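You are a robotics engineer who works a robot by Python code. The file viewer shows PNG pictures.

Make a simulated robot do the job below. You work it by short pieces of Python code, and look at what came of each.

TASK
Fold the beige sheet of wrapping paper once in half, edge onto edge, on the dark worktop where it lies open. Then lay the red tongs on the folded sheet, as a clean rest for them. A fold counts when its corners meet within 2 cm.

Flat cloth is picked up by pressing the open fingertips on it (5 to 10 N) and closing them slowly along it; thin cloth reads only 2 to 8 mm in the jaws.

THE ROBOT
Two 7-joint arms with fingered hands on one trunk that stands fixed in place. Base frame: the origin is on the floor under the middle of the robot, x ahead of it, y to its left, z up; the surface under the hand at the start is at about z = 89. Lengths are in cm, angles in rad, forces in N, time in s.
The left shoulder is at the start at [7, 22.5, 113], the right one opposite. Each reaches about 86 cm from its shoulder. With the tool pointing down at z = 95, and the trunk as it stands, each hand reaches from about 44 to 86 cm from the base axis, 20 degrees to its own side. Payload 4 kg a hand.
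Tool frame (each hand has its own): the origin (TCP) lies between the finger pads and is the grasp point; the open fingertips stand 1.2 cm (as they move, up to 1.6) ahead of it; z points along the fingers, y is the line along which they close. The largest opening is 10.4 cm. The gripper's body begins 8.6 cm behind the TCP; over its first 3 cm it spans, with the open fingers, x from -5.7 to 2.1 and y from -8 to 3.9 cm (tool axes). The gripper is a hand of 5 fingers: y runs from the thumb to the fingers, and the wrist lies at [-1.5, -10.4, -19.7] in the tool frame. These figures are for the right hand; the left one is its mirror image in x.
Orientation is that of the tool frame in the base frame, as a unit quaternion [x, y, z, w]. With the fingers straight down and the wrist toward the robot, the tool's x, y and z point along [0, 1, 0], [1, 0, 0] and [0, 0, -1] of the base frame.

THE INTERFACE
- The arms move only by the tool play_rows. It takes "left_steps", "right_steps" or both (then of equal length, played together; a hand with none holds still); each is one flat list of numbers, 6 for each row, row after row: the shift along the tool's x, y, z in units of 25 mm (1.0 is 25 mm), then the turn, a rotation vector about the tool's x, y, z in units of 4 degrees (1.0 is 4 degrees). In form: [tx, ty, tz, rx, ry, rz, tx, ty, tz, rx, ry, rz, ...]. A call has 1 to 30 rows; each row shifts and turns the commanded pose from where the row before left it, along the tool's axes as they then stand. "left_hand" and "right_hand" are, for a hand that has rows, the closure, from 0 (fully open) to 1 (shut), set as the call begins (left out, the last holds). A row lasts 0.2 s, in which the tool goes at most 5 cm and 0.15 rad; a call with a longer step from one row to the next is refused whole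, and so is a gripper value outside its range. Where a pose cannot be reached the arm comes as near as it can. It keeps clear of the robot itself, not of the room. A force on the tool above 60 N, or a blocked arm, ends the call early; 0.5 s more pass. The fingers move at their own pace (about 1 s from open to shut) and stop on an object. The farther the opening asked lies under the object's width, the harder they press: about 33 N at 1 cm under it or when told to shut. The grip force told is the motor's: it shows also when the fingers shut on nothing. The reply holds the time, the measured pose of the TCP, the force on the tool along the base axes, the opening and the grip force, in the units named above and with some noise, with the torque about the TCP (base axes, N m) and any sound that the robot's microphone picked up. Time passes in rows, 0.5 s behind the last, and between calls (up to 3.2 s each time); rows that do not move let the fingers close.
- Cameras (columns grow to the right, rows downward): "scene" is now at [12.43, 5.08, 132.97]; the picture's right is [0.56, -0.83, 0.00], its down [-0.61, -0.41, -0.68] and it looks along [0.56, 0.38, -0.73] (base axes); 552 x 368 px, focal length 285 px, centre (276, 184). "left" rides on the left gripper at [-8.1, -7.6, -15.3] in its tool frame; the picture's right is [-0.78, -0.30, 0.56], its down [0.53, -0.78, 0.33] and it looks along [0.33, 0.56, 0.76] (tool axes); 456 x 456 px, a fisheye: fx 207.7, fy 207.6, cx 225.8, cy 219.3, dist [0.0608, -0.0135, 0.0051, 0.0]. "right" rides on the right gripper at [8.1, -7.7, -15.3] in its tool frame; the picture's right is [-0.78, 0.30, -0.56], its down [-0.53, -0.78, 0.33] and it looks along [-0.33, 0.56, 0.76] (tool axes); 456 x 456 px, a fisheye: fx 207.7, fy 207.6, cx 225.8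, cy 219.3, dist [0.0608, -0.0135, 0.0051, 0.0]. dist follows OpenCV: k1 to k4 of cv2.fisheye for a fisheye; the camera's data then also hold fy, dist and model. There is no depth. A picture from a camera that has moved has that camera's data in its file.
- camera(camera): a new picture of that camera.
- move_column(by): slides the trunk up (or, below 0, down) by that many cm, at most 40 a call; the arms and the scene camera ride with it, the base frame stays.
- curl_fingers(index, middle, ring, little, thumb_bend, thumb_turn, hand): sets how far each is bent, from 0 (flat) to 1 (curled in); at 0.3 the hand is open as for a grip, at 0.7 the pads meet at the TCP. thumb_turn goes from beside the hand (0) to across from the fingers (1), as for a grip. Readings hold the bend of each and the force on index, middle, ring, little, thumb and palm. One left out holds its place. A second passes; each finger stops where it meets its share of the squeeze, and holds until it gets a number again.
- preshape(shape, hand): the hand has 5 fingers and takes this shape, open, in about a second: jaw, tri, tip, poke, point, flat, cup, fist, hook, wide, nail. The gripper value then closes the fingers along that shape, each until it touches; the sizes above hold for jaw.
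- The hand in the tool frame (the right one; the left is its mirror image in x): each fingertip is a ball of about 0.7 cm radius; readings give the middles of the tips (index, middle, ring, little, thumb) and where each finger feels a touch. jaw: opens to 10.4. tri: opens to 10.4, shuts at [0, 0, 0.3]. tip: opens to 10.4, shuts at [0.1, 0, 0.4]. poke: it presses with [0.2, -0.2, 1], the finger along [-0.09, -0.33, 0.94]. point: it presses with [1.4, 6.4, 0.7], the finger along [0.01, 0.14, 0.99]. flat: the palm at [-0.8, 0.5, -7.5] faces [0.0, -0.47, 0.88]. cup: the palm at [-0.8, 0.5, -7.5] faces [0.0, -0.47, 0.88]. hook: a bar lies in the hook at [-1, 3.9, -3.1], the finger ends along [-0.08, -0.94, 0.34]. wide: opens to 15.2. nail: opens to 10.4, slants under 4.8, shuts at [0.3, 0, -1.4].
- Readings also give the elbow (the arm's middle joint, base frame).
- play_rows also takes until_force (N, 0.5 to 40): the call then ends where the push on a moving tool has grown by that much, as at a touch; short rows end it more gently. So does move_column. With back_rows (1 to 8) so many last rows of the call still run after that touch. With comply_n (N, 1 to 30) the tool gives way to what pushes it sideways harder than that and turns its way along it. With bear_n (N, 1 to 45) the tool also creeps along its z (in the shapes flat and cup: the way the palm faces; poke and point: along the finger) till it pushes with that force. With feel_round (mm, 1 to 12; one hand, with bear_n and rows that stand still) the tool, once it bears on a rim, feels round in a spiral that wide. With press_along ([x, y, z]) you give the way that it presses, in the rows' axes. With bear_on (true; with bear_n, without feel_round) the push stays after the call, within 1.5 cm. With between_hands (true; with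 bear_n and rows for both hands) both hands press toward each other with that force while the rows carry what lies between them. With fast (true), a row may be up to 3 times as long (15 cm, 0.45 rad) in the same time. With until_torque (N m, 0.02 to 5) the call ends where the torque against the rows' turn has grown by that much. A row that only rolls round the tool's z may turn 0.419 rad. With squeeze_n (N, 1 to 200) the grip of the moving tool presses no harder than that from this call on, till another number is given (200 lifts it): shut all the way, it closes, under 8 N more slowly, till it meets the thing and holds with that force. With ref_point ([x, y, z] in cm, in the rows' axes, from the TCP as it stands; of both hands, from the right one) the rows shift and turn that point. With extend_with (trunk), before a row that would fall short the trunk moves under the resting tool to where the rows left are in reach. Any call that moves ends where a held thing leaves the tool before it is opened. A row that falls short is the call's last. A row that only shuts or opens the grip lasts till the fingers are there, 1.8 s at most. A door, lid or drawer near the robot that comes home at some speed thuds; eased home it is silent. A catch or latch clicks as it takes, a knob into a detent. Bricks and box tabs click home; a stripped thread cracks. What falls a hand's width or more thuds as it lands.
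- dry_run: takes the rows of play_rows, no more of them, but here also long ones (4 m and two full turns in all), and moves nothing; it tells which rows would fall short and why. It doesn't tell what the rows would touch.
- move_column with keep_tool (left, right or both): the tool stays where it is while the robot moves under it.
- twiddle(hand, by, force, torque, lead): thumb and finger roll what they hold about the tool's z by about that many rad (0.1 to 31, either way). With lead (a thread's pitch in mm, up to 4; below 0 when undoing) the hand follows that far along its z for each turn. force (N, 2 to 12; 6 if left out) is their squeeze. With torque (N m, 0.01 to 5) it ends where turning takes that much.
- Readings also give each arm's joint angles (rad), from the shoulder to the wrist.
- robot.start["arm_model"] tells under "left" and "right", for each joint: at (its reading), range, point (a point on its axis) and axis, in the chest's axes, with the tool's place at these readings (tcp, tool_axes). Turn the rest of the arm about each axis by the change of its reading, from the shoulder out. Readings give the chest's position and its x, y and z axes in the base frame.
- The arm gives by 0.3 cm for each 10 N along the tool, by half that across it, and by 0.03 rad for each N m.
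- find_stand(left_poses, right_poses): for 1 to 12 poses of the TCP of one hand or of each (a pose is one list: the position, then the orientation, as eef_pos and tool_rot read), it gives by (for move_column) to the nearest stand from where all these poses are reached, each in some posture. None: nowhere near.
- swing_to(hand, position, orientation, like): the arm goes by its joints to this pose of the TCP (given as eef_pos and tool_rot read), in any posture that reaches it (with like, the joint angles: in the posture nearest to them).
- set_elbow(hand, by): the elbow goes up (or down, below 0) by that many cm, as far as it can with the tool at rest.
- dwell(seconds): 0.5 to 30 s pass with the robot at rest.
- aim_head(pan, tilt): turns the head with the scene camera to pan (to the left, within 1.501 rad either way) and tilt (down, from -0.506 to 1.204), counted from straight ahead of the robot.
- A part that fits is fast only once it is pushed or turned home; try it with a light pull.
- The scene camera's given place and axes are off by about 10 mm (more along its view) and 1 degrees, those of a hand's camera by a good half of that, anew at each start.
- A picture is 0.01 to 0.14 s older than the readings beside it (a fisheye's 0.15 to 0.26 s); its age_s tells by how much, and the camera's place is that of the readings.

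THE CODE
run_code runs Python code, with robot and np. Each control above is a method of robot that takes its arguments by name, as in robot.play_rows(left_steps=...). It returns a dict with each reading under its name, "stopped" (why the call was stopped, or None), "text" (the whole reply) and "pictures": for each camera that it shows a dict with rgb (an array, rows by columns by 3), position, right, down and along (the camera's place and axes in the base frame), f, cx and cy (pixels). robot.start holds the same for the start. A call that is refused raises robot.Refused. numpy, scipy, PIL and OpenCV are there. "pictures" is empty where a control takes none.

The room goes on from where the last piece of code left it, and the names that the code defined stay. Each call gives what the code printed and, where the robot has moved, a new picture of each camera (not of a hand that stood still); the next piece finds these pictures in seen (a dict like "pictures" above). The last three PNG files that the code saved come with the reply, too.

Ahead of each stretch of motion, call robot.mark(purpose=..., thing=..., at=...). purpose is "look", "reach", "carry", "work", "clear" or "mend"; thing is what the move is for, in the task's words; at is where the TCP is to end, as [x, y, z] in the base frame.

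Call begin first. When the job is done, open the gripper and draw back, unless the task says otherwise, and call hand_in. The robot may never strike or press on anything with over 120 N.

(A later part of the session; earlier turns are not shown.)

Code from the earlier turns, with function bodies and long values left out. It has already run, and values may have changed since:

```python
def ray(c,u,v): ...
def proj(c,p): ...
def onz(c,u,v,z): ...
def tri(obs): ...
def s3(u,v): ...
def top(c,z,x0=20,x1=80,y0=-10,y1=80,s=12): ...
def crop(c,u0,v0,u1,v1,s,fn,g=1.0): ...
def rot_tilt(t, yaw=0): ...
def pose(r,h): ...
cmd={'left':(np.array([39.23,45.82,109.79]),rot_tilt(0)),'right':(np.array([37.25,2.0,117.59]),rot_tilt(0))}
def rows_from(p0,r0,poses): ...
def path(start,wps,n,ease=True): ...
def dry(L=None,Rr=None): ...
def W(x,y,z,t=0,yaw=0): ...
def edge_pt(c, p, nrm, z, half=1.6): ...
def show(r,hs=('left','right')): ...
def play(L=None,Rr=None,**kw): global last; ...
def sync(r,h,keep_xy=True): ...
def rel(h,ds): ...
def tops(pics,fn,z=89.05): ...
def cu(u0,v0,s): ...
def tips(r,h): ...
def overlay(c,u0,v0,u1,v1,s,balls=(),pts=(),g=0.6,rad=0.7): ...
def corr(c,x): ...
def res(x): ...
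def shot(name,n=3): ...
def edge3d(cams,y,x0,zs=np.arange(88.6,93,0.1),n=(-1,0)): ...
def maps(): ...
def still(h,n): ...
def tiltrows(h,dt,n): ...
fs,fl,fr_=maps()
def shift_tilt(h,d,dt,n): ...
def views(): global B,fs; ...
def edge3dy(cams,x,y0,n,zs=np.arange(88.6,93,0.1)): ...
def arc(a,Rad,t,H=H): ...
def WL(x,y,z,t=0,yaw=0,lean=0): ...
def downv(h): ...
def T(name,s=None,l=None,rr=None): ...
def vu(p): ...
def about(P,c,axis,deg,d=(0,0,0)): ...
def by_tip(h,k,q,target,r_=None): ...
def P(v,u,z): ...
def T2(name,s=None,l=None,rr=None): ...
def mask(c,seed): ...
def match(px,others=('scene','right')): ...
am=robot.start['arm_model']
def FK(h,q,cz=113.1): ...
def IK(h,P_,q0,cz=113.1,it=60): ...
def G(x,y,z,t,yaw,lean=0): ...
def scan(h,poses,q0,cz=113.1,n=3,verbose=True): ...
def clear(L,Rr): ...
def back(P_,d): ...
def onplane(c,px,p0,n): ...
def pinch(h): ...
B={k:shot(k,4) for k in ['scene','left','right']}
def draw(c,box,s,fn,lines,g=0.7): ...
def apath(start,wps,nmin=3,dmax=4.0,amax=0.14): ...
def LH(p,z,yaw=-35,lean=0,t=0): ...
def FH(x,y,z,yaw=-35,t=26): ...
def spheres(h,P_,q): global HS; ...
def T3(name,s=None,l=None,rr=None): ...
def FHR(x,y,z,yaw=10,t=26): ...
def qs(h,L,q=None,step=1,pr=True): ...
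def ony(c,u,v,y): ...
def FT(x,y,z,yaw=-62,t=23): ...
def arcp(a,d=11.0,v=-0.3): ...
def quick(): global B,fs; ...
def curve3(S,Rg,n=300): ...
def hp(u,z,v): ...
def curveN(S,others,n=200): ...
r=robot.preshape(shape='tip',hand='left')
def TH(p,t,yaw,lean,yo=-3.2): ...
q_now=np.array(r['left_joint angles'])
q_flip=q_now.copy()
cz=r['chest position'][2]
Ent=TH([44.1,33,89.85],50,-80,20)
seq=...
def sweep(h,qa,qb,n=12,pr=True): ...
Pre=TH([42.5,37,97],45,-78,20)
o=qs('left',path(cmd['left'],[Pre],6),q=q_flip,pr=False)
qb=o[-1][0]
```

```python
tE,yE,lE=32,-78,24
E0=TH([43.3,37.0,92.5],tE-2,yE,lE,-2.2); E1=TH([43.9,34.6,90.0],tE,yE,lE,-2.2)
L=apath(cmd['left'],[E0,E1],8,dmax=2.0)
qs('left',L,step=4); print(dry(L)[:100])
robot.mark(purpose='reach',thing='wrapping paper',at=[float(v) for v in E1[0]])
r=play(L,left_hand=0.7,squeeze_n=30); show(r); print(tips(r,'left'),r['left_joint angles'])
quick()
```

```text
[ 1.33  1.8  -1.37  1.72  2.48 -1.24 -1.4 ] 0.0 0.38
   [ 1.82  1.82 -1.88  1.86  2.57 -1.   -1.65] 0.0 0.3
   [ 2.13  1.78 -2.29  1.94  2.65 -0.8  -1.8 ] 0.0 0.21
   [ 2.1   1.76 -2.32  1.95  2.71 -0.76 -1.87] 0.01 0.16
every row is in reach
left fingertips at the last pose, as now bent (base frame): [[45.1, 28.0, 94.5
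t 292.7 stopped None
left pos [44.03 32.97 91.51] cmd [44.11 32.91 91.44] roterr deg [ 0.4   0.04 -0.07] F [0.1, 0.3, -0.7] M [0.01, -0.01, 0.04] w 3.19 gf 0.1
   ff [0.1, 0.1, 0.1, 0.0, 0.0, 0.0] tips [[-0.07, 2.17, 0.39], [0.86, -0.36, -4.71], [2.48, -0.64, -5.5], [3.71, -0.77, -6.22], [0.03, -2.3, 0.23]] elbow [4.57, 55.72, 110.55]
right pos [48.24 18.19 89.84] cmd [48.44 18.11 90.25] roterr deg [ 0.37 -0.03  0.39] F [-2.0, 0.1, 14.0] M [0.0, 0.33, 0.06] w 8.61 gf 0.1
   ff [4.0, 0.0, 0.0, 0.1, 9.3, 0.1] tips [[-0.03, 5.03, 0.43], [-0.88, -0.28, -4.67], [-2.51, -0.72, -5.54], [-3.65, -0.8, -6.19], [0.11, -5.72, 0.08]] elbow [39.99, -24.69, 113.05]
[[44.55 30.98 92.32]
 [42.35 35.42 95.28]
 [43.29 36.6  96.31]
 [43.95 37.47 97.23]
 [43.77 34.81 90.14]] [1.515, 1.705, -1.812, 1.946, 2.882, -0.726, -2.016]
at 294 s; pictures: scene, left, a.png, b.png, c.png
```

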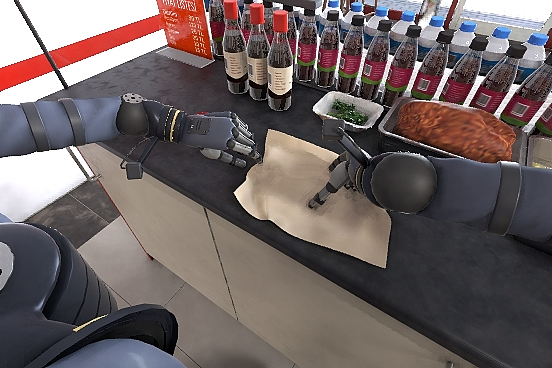

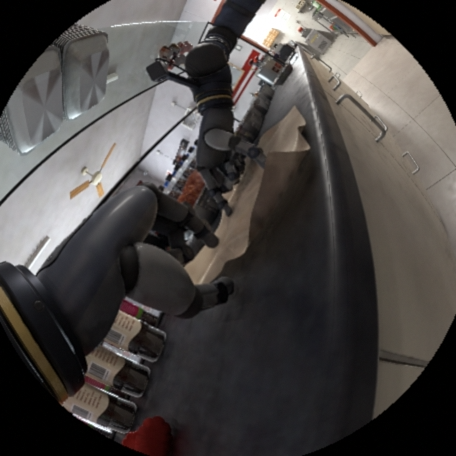

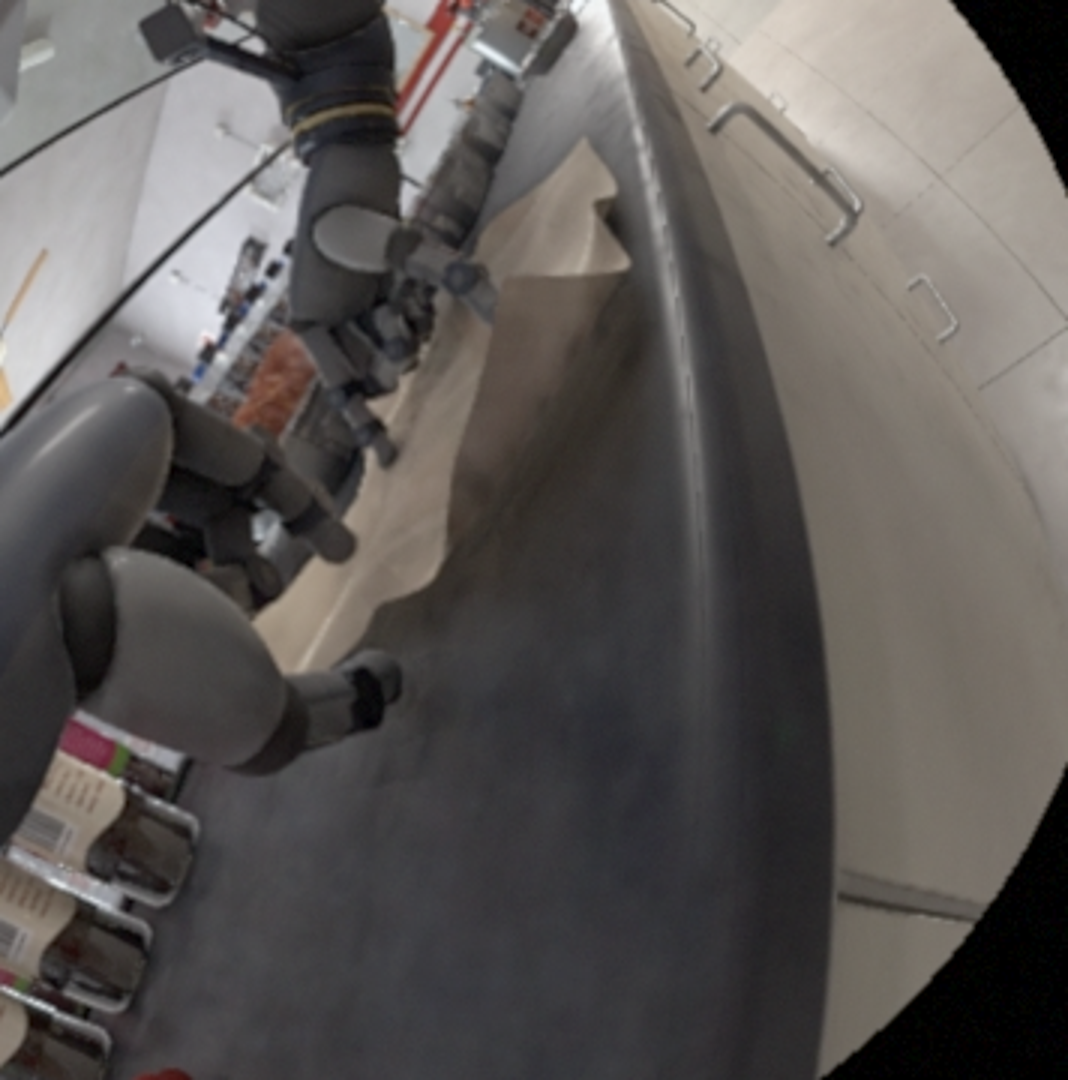

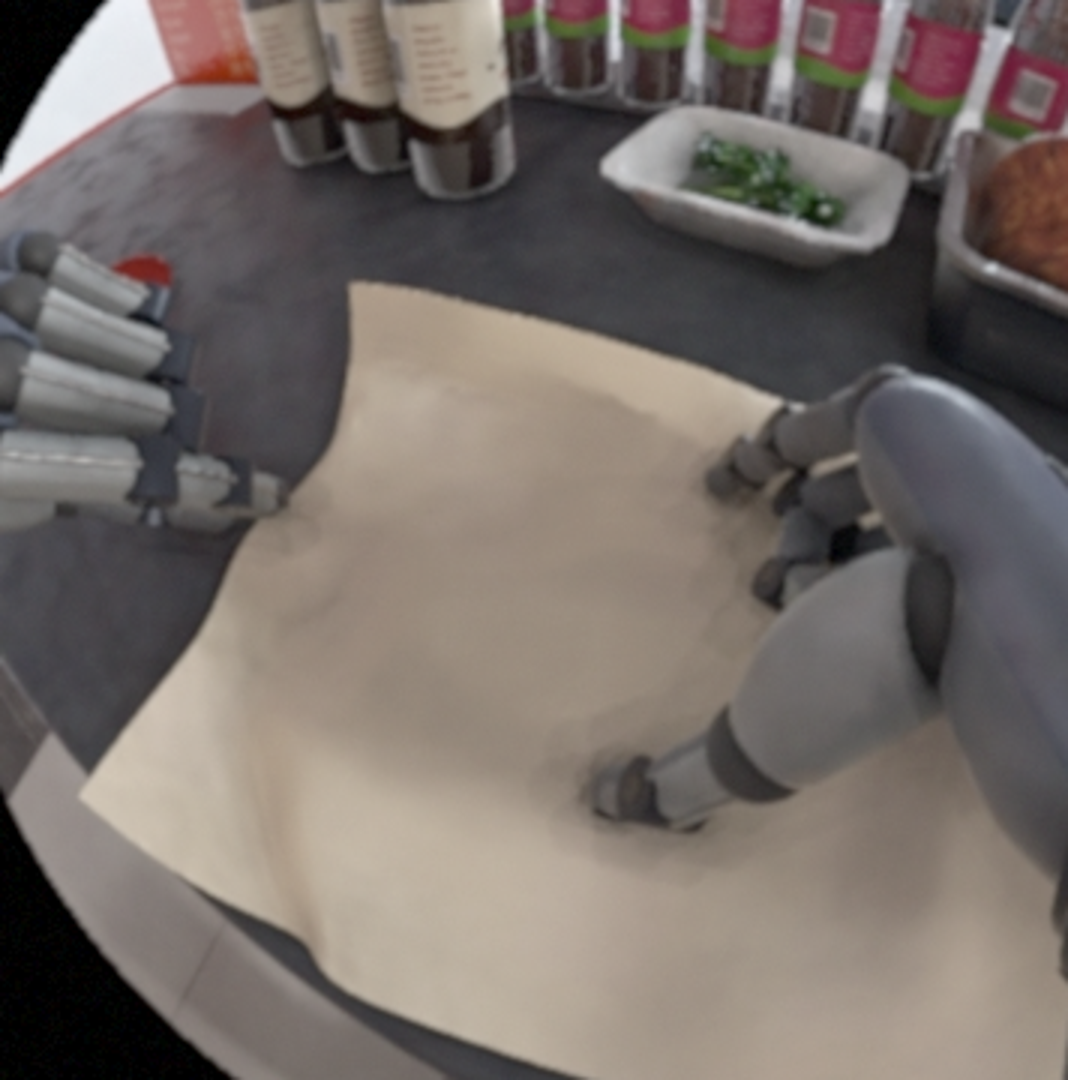

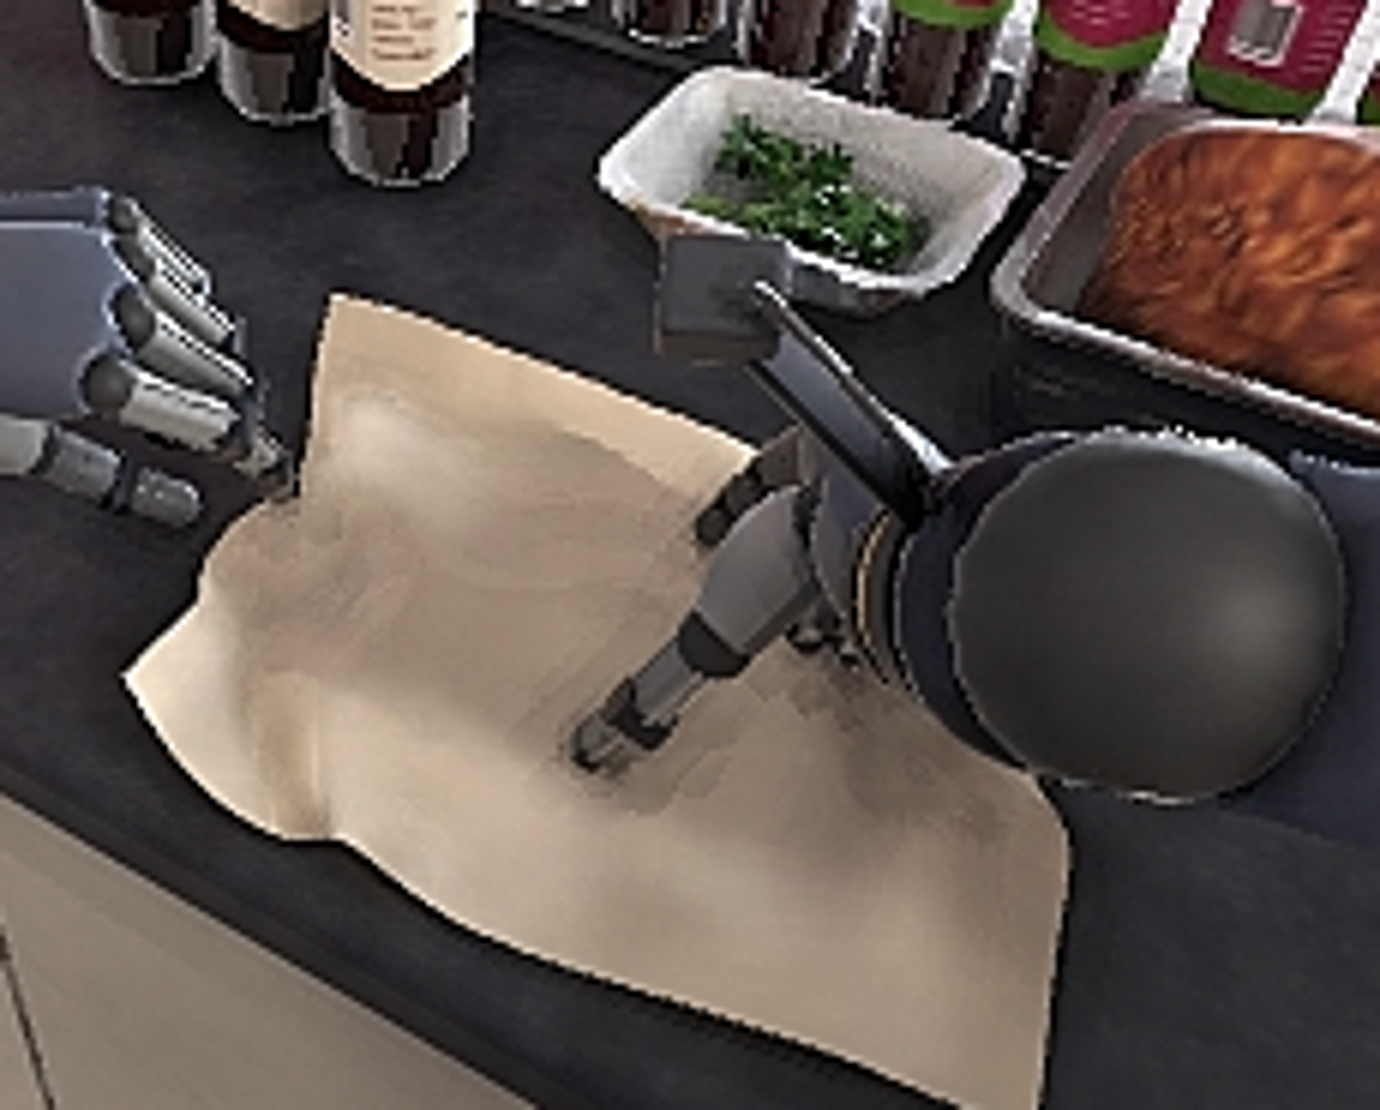

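```python
E=curveN([(305,460),(275,497),(250,510),(232,522),(217,540),(205,565),(195,605),(160,640),(122,677)],
   [(B['right'],fr_,[(350,284),(348,370),(330,445),(295,492),(255,522),(228,565),(205,625),(150,700),(80,797)]),
    (B['left'],fl,[(300,700),(345,657),(365,630),(380,605),(405,595),(435,580),(447,540),(455,470),(475,400),(505,280)])])
tp=tips(r,'left')
print('thumb in left',(proj(B['left'],tp[4])-[100,60])*3,'index',(proj(B['left'],tp[0])-[100,60])*3)
print('thumb in scene',(proj(B['scene'],tp[4])-fs(0,0))*6)
crop(B['left'],170,210,280,320,9,'a.png',0.55)
```

```text
(305, 460) [48.3 32.7 89.8] [1.  0.1]
(275, 497) [45.9 32.2 90.1] [0.2 0.3]
(250, 510) [44.6 32.4 90.4] [0.3 0.2]
(232, 522) [43.8 32.5 90.5] [0.4 0.4]
(217, 540) [42.9 32.5 90.3] [0.5 0.4]
(205, 565) [41.9 32.3 90.1] [1.1 0.2]
(195, 605) [39.4 30.6 91.3] [0.6 0.4]
(160, 640) [37.  30.  92.2] [0.3 0.6]
(122, 677) [34.6 29.4 93.2] [0.8 1.2]
thumb in left [373.87 678.28] index [337.61 544.79]
thumb in scene [178.69 504.1 ]
at 294 s; pictures: a.png
```

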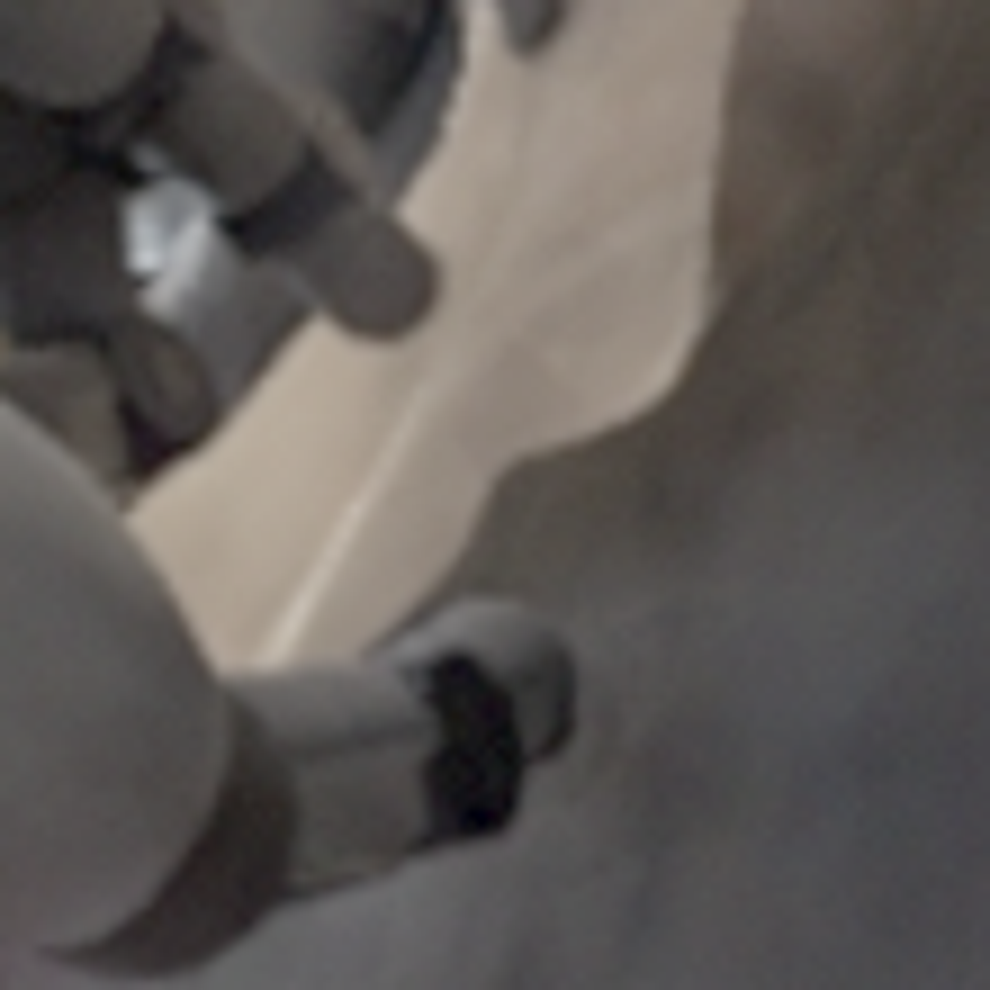

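```python
def TL(p,t,yaw=-78,lean=24): return by_tip('left',4,G(0,0,0,t,yaw,lean)[1],p)
L=path(cmd['left'],[TL([44.0,33.8,89.88],31.5),TL([44.1,32.3,89.88],31),TL([44.2,31.2,90.6],31),TL([44.3,30.3,92.3],31)],12)
print(dry(L)[:100])
r=play(L); show(r); print(tips(r,'left'),r['left_joint angles'])
quick(); crop(B['left'],150,170,300,320,7,'a.png',0.55)
```

```text
every row is in reach
left fingertips at the last pose, as now bent (base frame): [[45.0, 26.4, 94.6
t 299.4 stopped None
left pos [44.4  28.44 93.65] cmd [44.57 28.45 93.65] roterr deg [-0.09 -0.1  -0.09] F [-0.5, -0.4, 0.3] M [0.01, 0.03, -0.02] w 3.07 gf 0.0
   ff [0.0, 0.1, 0.1, 0.0, 0.1, 0.1] tips [[-0.07, 2.17, 0.39], [0.86, -0.36, -4.71], [2.48, -0.64, -5.5], [3.71, -0.77, -6.22], [0.03, -2.39, 0.32]] elbow [5.51, 55.31, 110.48]
right pos [48.51 18.16 89.94] cmd [48.44 18.11 90.25] roterr deg [ 0.22 -0.15  0.19] F [-0.5, 0.5, 14.6] M [-0.01, 0.16, -0.05] w 8.61 gf 0.1
   ff [5.0, 0.0, 0.0, 0.1, 7.9, 0.0] tips [[0.04, 5.0, 0.37], [-0.88, -0.28, -4.67], [-2.51, -0.72, -5.54], [-3.65, -0.8, -6.19], [0.11, -5.79, 0.06]] elbow [39.86, -24.91, 112.96]
[[44.92 26.45 94.44]
 [42.73 30.86 97.45]
 [43.66 32.03 98.48]
 [44.33 32.9  99.41]
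 [44.16 30.33 92.18]] [1.517, 1.672, -1.742, 2.073, 2.759, -0.592, -1.829]
at 300 s; pictures: scene, left, b.png, c.png, a.png
```

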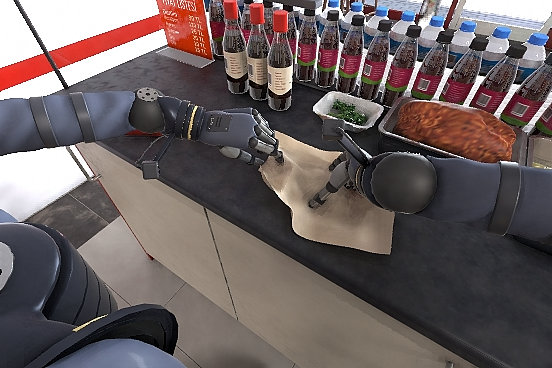

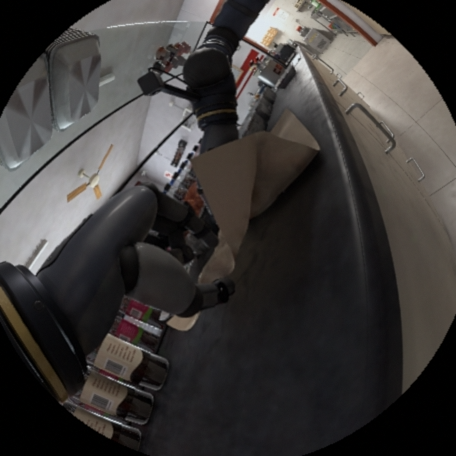

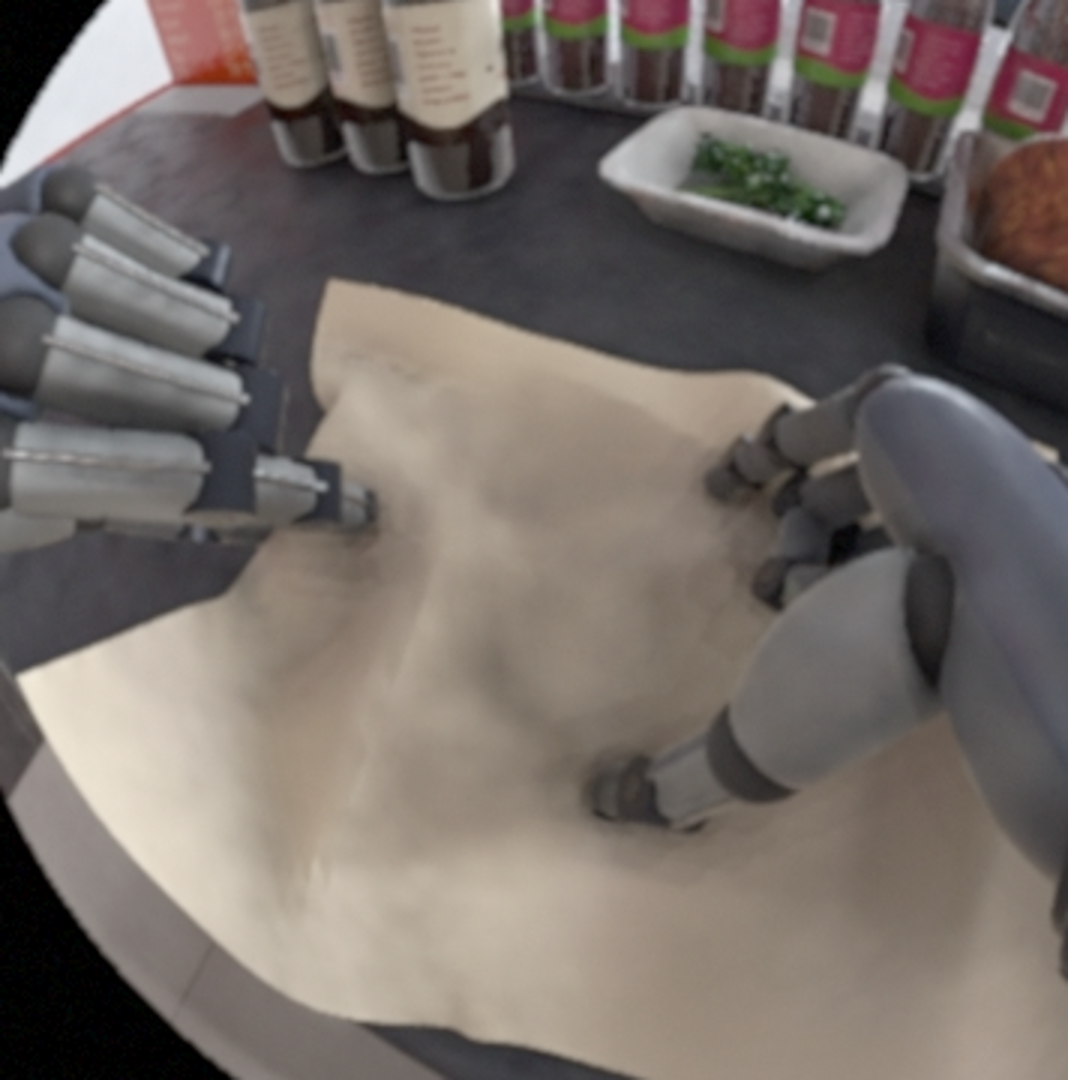

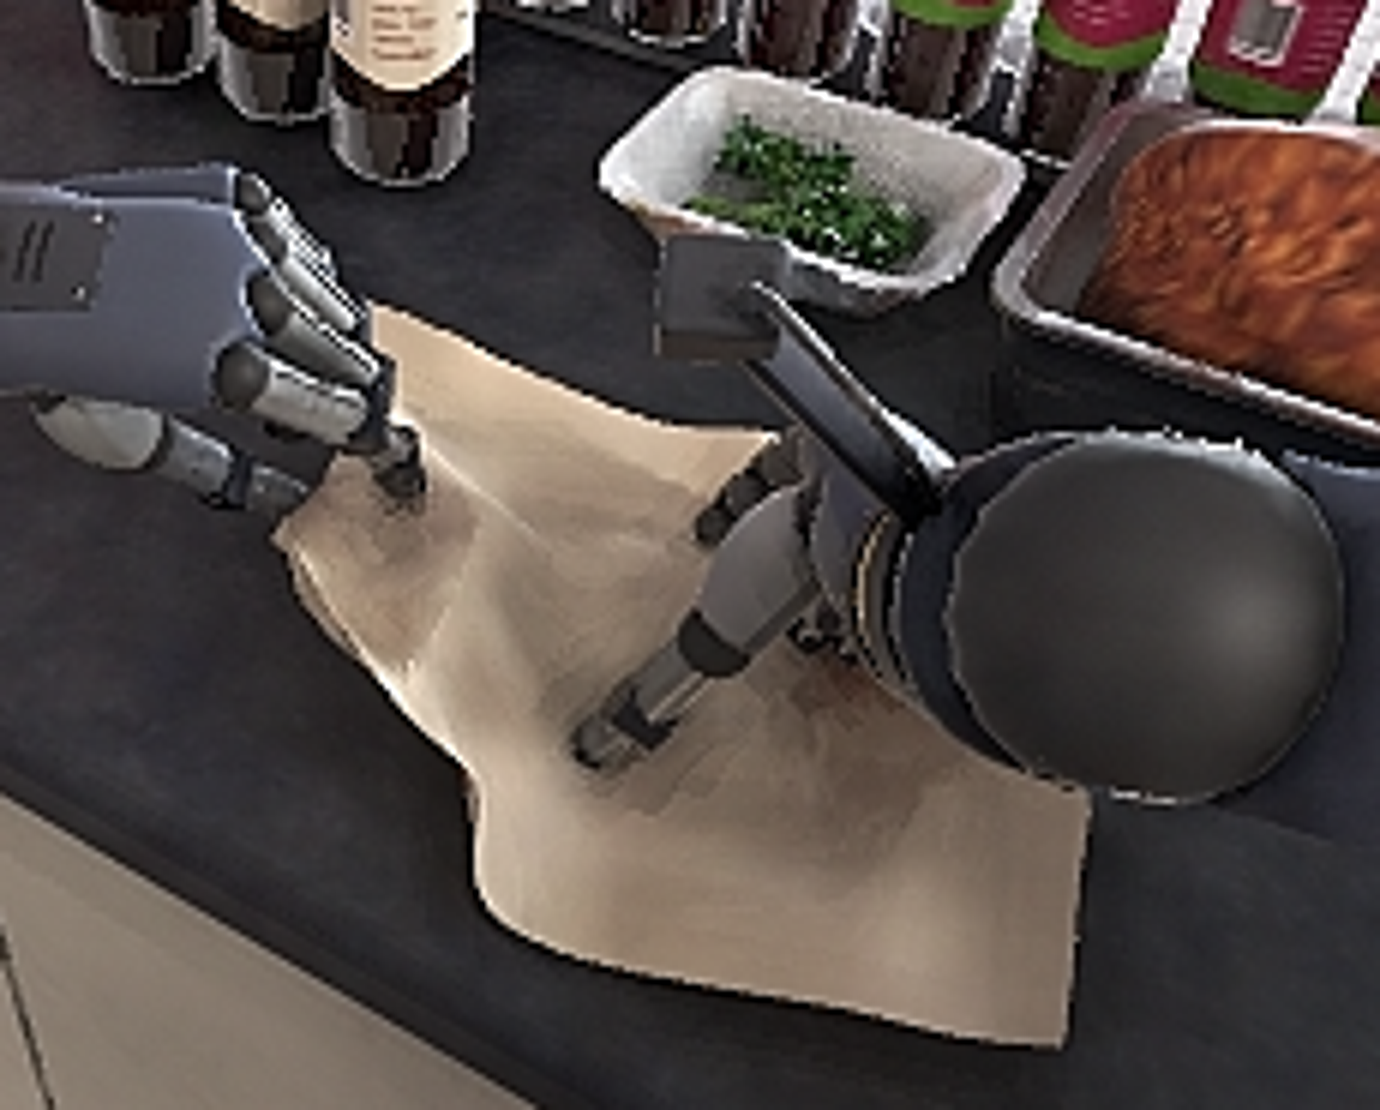

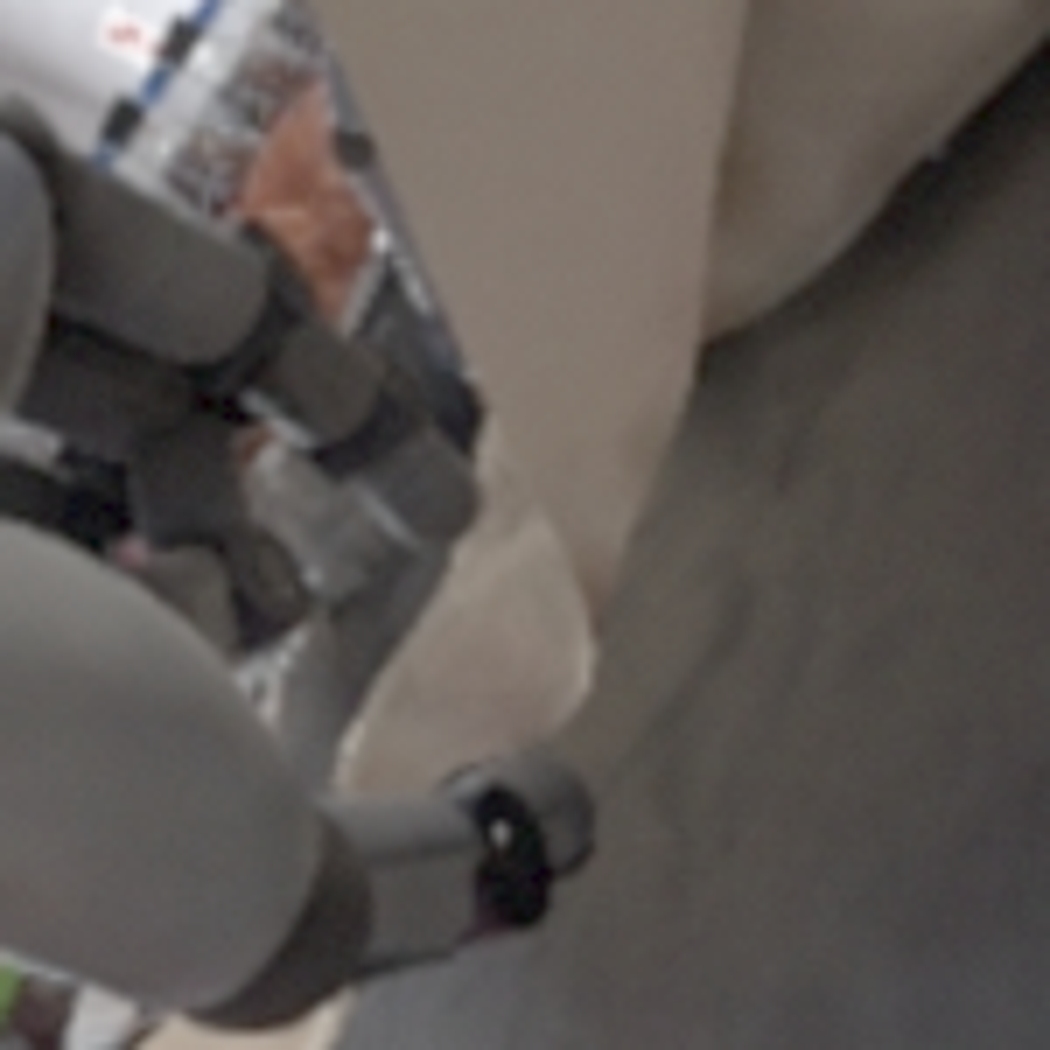

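```python
L=path(cmd['left'],[TL([44.4,30.1,95.4],30)],6)
r=play(L); show(r); print(tips(r,'left'),r['left_joint angles'])
quick(); crop(B['left'],150,170,300,320,7,'a.png',0.55)
```

```text
t 303.9 stopped None
left pos [44.51 28.18 96.98] cmd [44.65 28.18 96.84] roterr deg [ 0.05 -0.15 -0.23] F [-0.2, 0.0, -0.5] M [0.02, -0.02, 0.03] w 3.06 gf 0.1
   ff [0.1, 0.1, 0.1, 0.0, 0.0, 0.1] tips [[-0.07, 2.17, 0.39], [0.86, -0.36, -4.71], [2.48, -0.64, -5.5], [3.71, -0.77, -6.22], [0.03, -2.39, 0.32]] elbow [5.07, 55.53, 110.54]
right pos [48.51 18.16 89.94] cmd [48.44 18.11 90.25] roterr deg [ 0.22 -0.15  0.19] F [-0.1, -0.2, 15.3] M [0.01, 0.22, -0.02] w 8.61 gf 0.1
   ff [5.0, 0.0, 0.1, 0.1, 8.3, 0.0] tips [[0.04, 5.0, 0.37], [-0.88, -0.28, -4.67], [-2.51, -0.72, -5.54], [-3.65, -0.8, -6.19], [0.11, -5.79, 0.06]] elbow [39.86, -24.91, 112.96]
[[ 45.02  26.17  97.73]
 [ 42.86  30.53 100.83]
 [ 43.8   31.68 101.89]
 [ 44.47  32.52 102.83]
 [ 44.27  30.1   95.54]] [1.532, 1.682, -1.639, 2.1, 2.637, -0.625, -1.632]
at 305 s; pictures: scene, left, b.png, c.png, a.png
```

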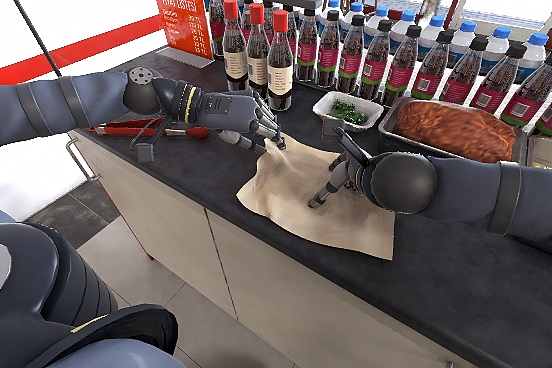

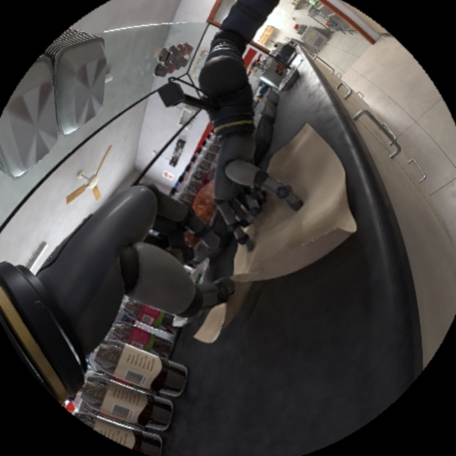

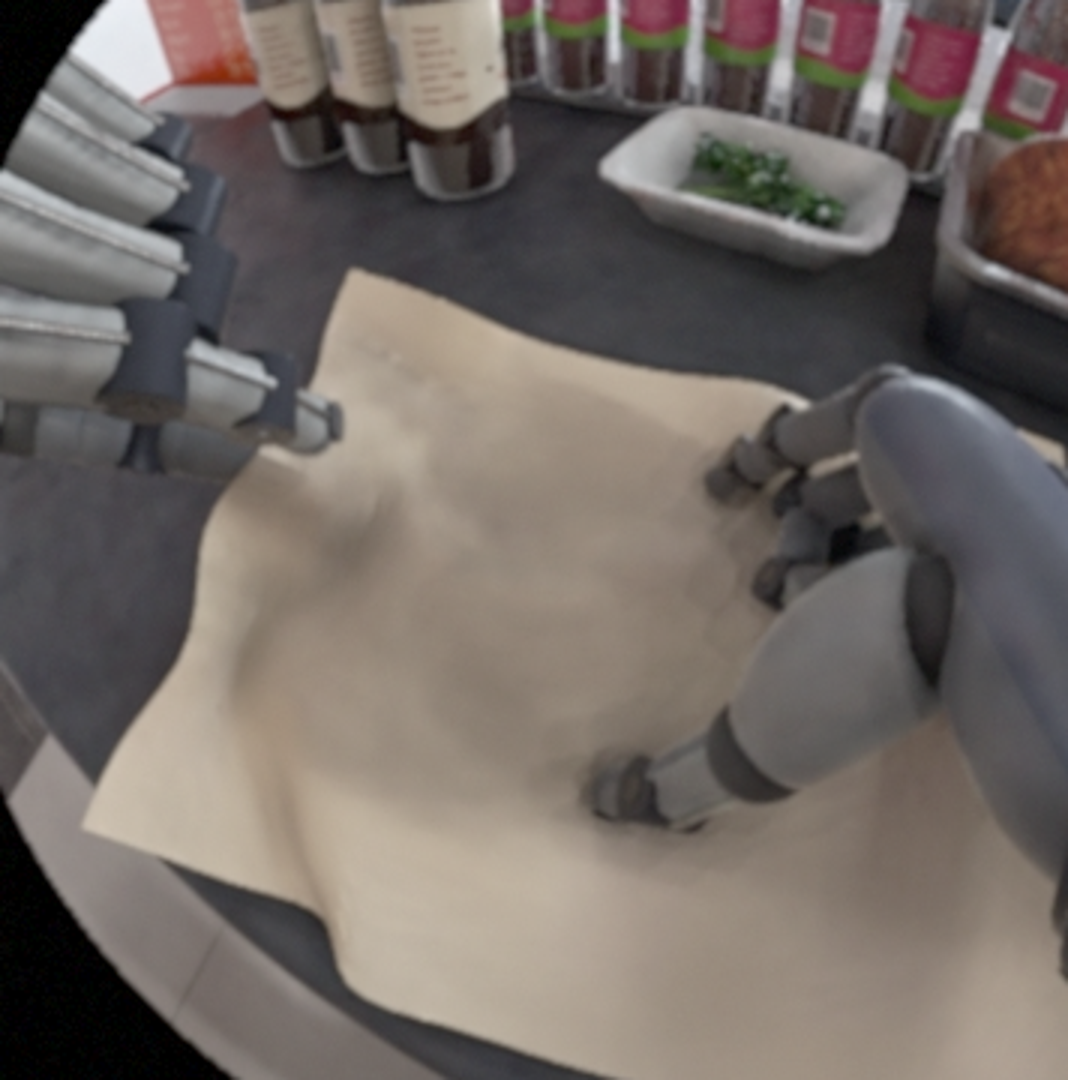

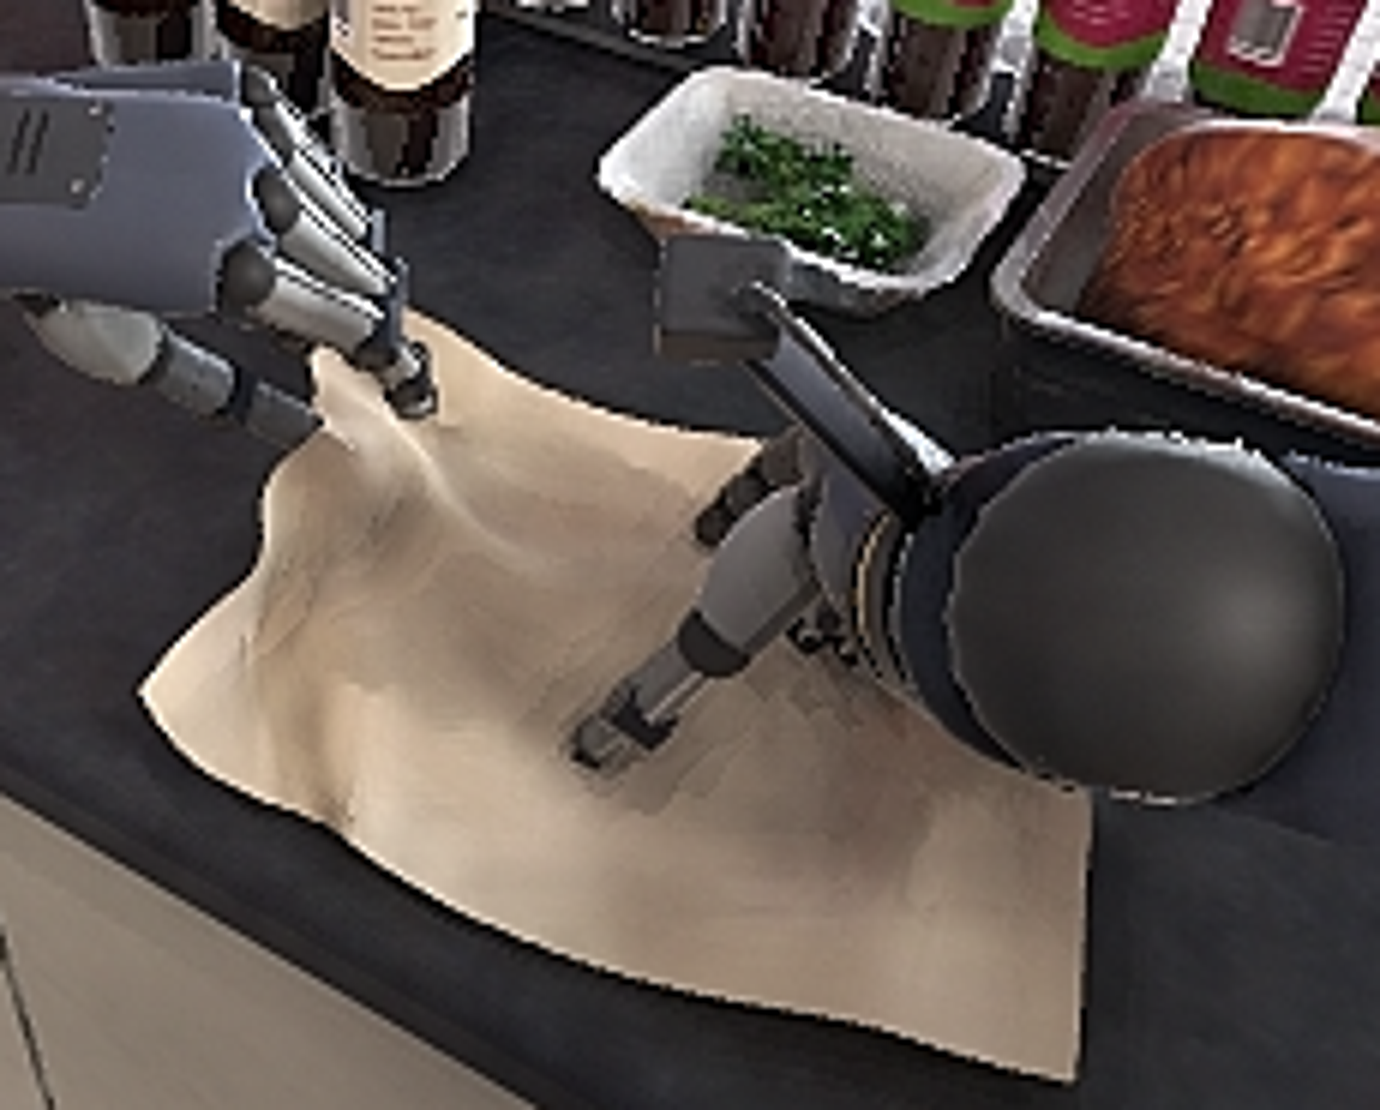

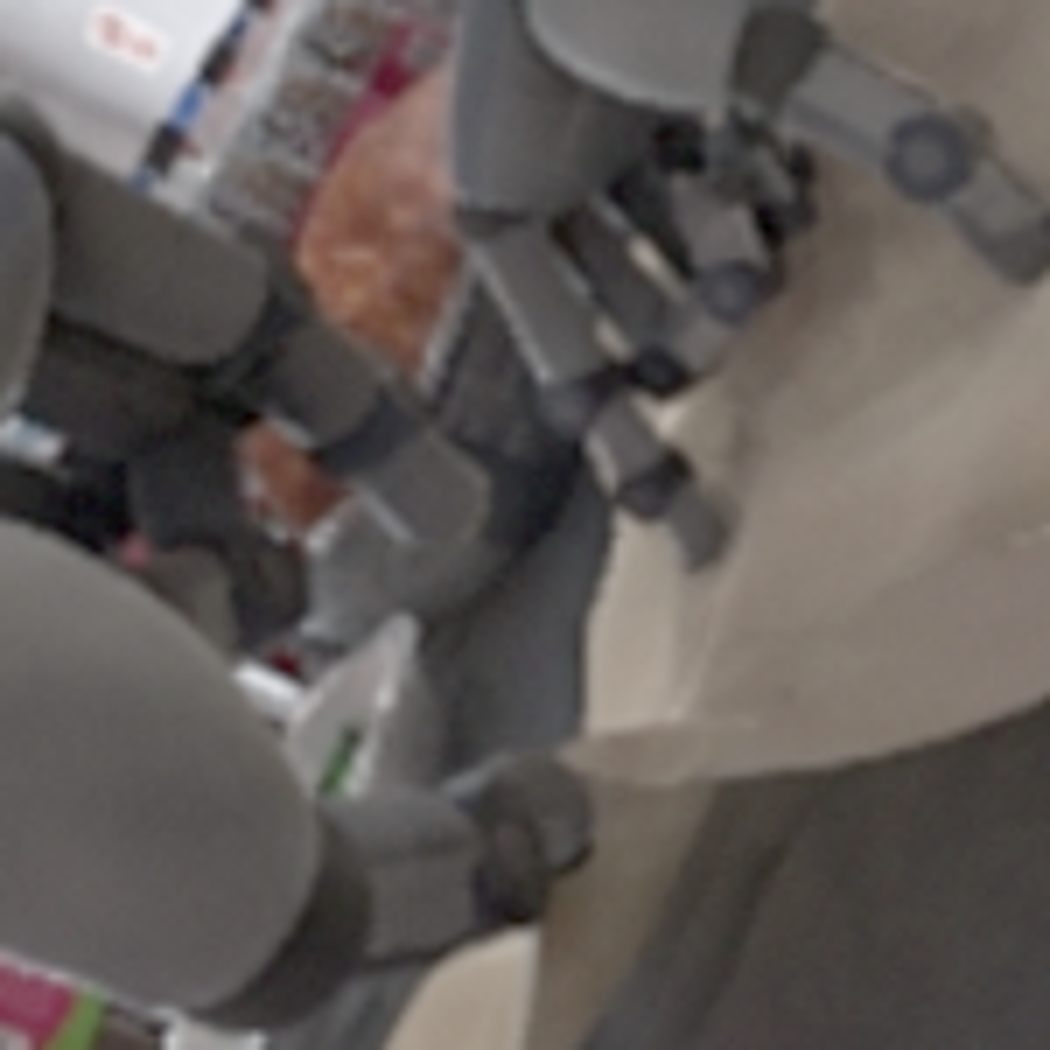

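```python
L=path(cmd['left'],[TL([44.9,28.1,94.5],31)],5)
r=play(L); show(r); print(tips(r,'left'),r['left_joint angles'])
quick(); crop(B['left'],150,170,300,320,7,'a.png',0.55)
tp=tips(r,'left'); print('thumb in scene',(proj(B['scene'],tp[4])-fs(0,0))*6,'in right',(proj(B['right'],tp[4])-[0,60])*3)
```

```text
t 308.4 stopped None
left pos [44.93 26.19 96.  ] cmd [45.14 26.2  95.97] roterr deg [-0.08 -0.29  0.07] F [0.0, 0.2, 0.3] M [0.0, -0.01, 0.03] w 3.06 gf 0.1
   ff [0.0, 0.0, 0.1, 0.1, 0.1, 0.0] tips [[-0.07, 2.17, 0.39], [0.86, -0.36, -4.71], [2.48, -0.64, -5.5], [3.71, -0.77, -6.22], [0.03, -2.39, 0.32]] elbow [6.49, 55.81, 110.73]
right pos [48.5  18.16 89.94] cmd [48.44 18.11 90.25] roterr deg [ 0.2  -0.18  0.27] F [-0.9, -0.3, 13.9] M [-0.01, 0.23, -0.02] w 8.61 gf 0.0
   ff [4.7, 0.0, 0.1, 0.0, 7.5, 0.1] tips [[0.06, 4.91, 0.48], [-0.88, -0.28, -4.67], [-2.51, -0.72, -5.54], [-3.65, -0.8, -6.19], [0.11, -5.79, 0.06]] elbow [39.86, -24.91, 112.96]
[[ 45.45  24.2   96.79]
 [ 43.24  28.6   99.79]
 [ 44.17  29.78 100.83]
 [ 44.83  30.65 101.76]
 [ 44.69  28.08  94.52]] [1.511, 1.642, -1.663, 2.122, 2.662, -0.545, -1.665]
thumb in scene [352.83 465.67] in right [296.18 489.59]
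at 309 s; pictures: scene, left, b.png, c.png, a.png
```

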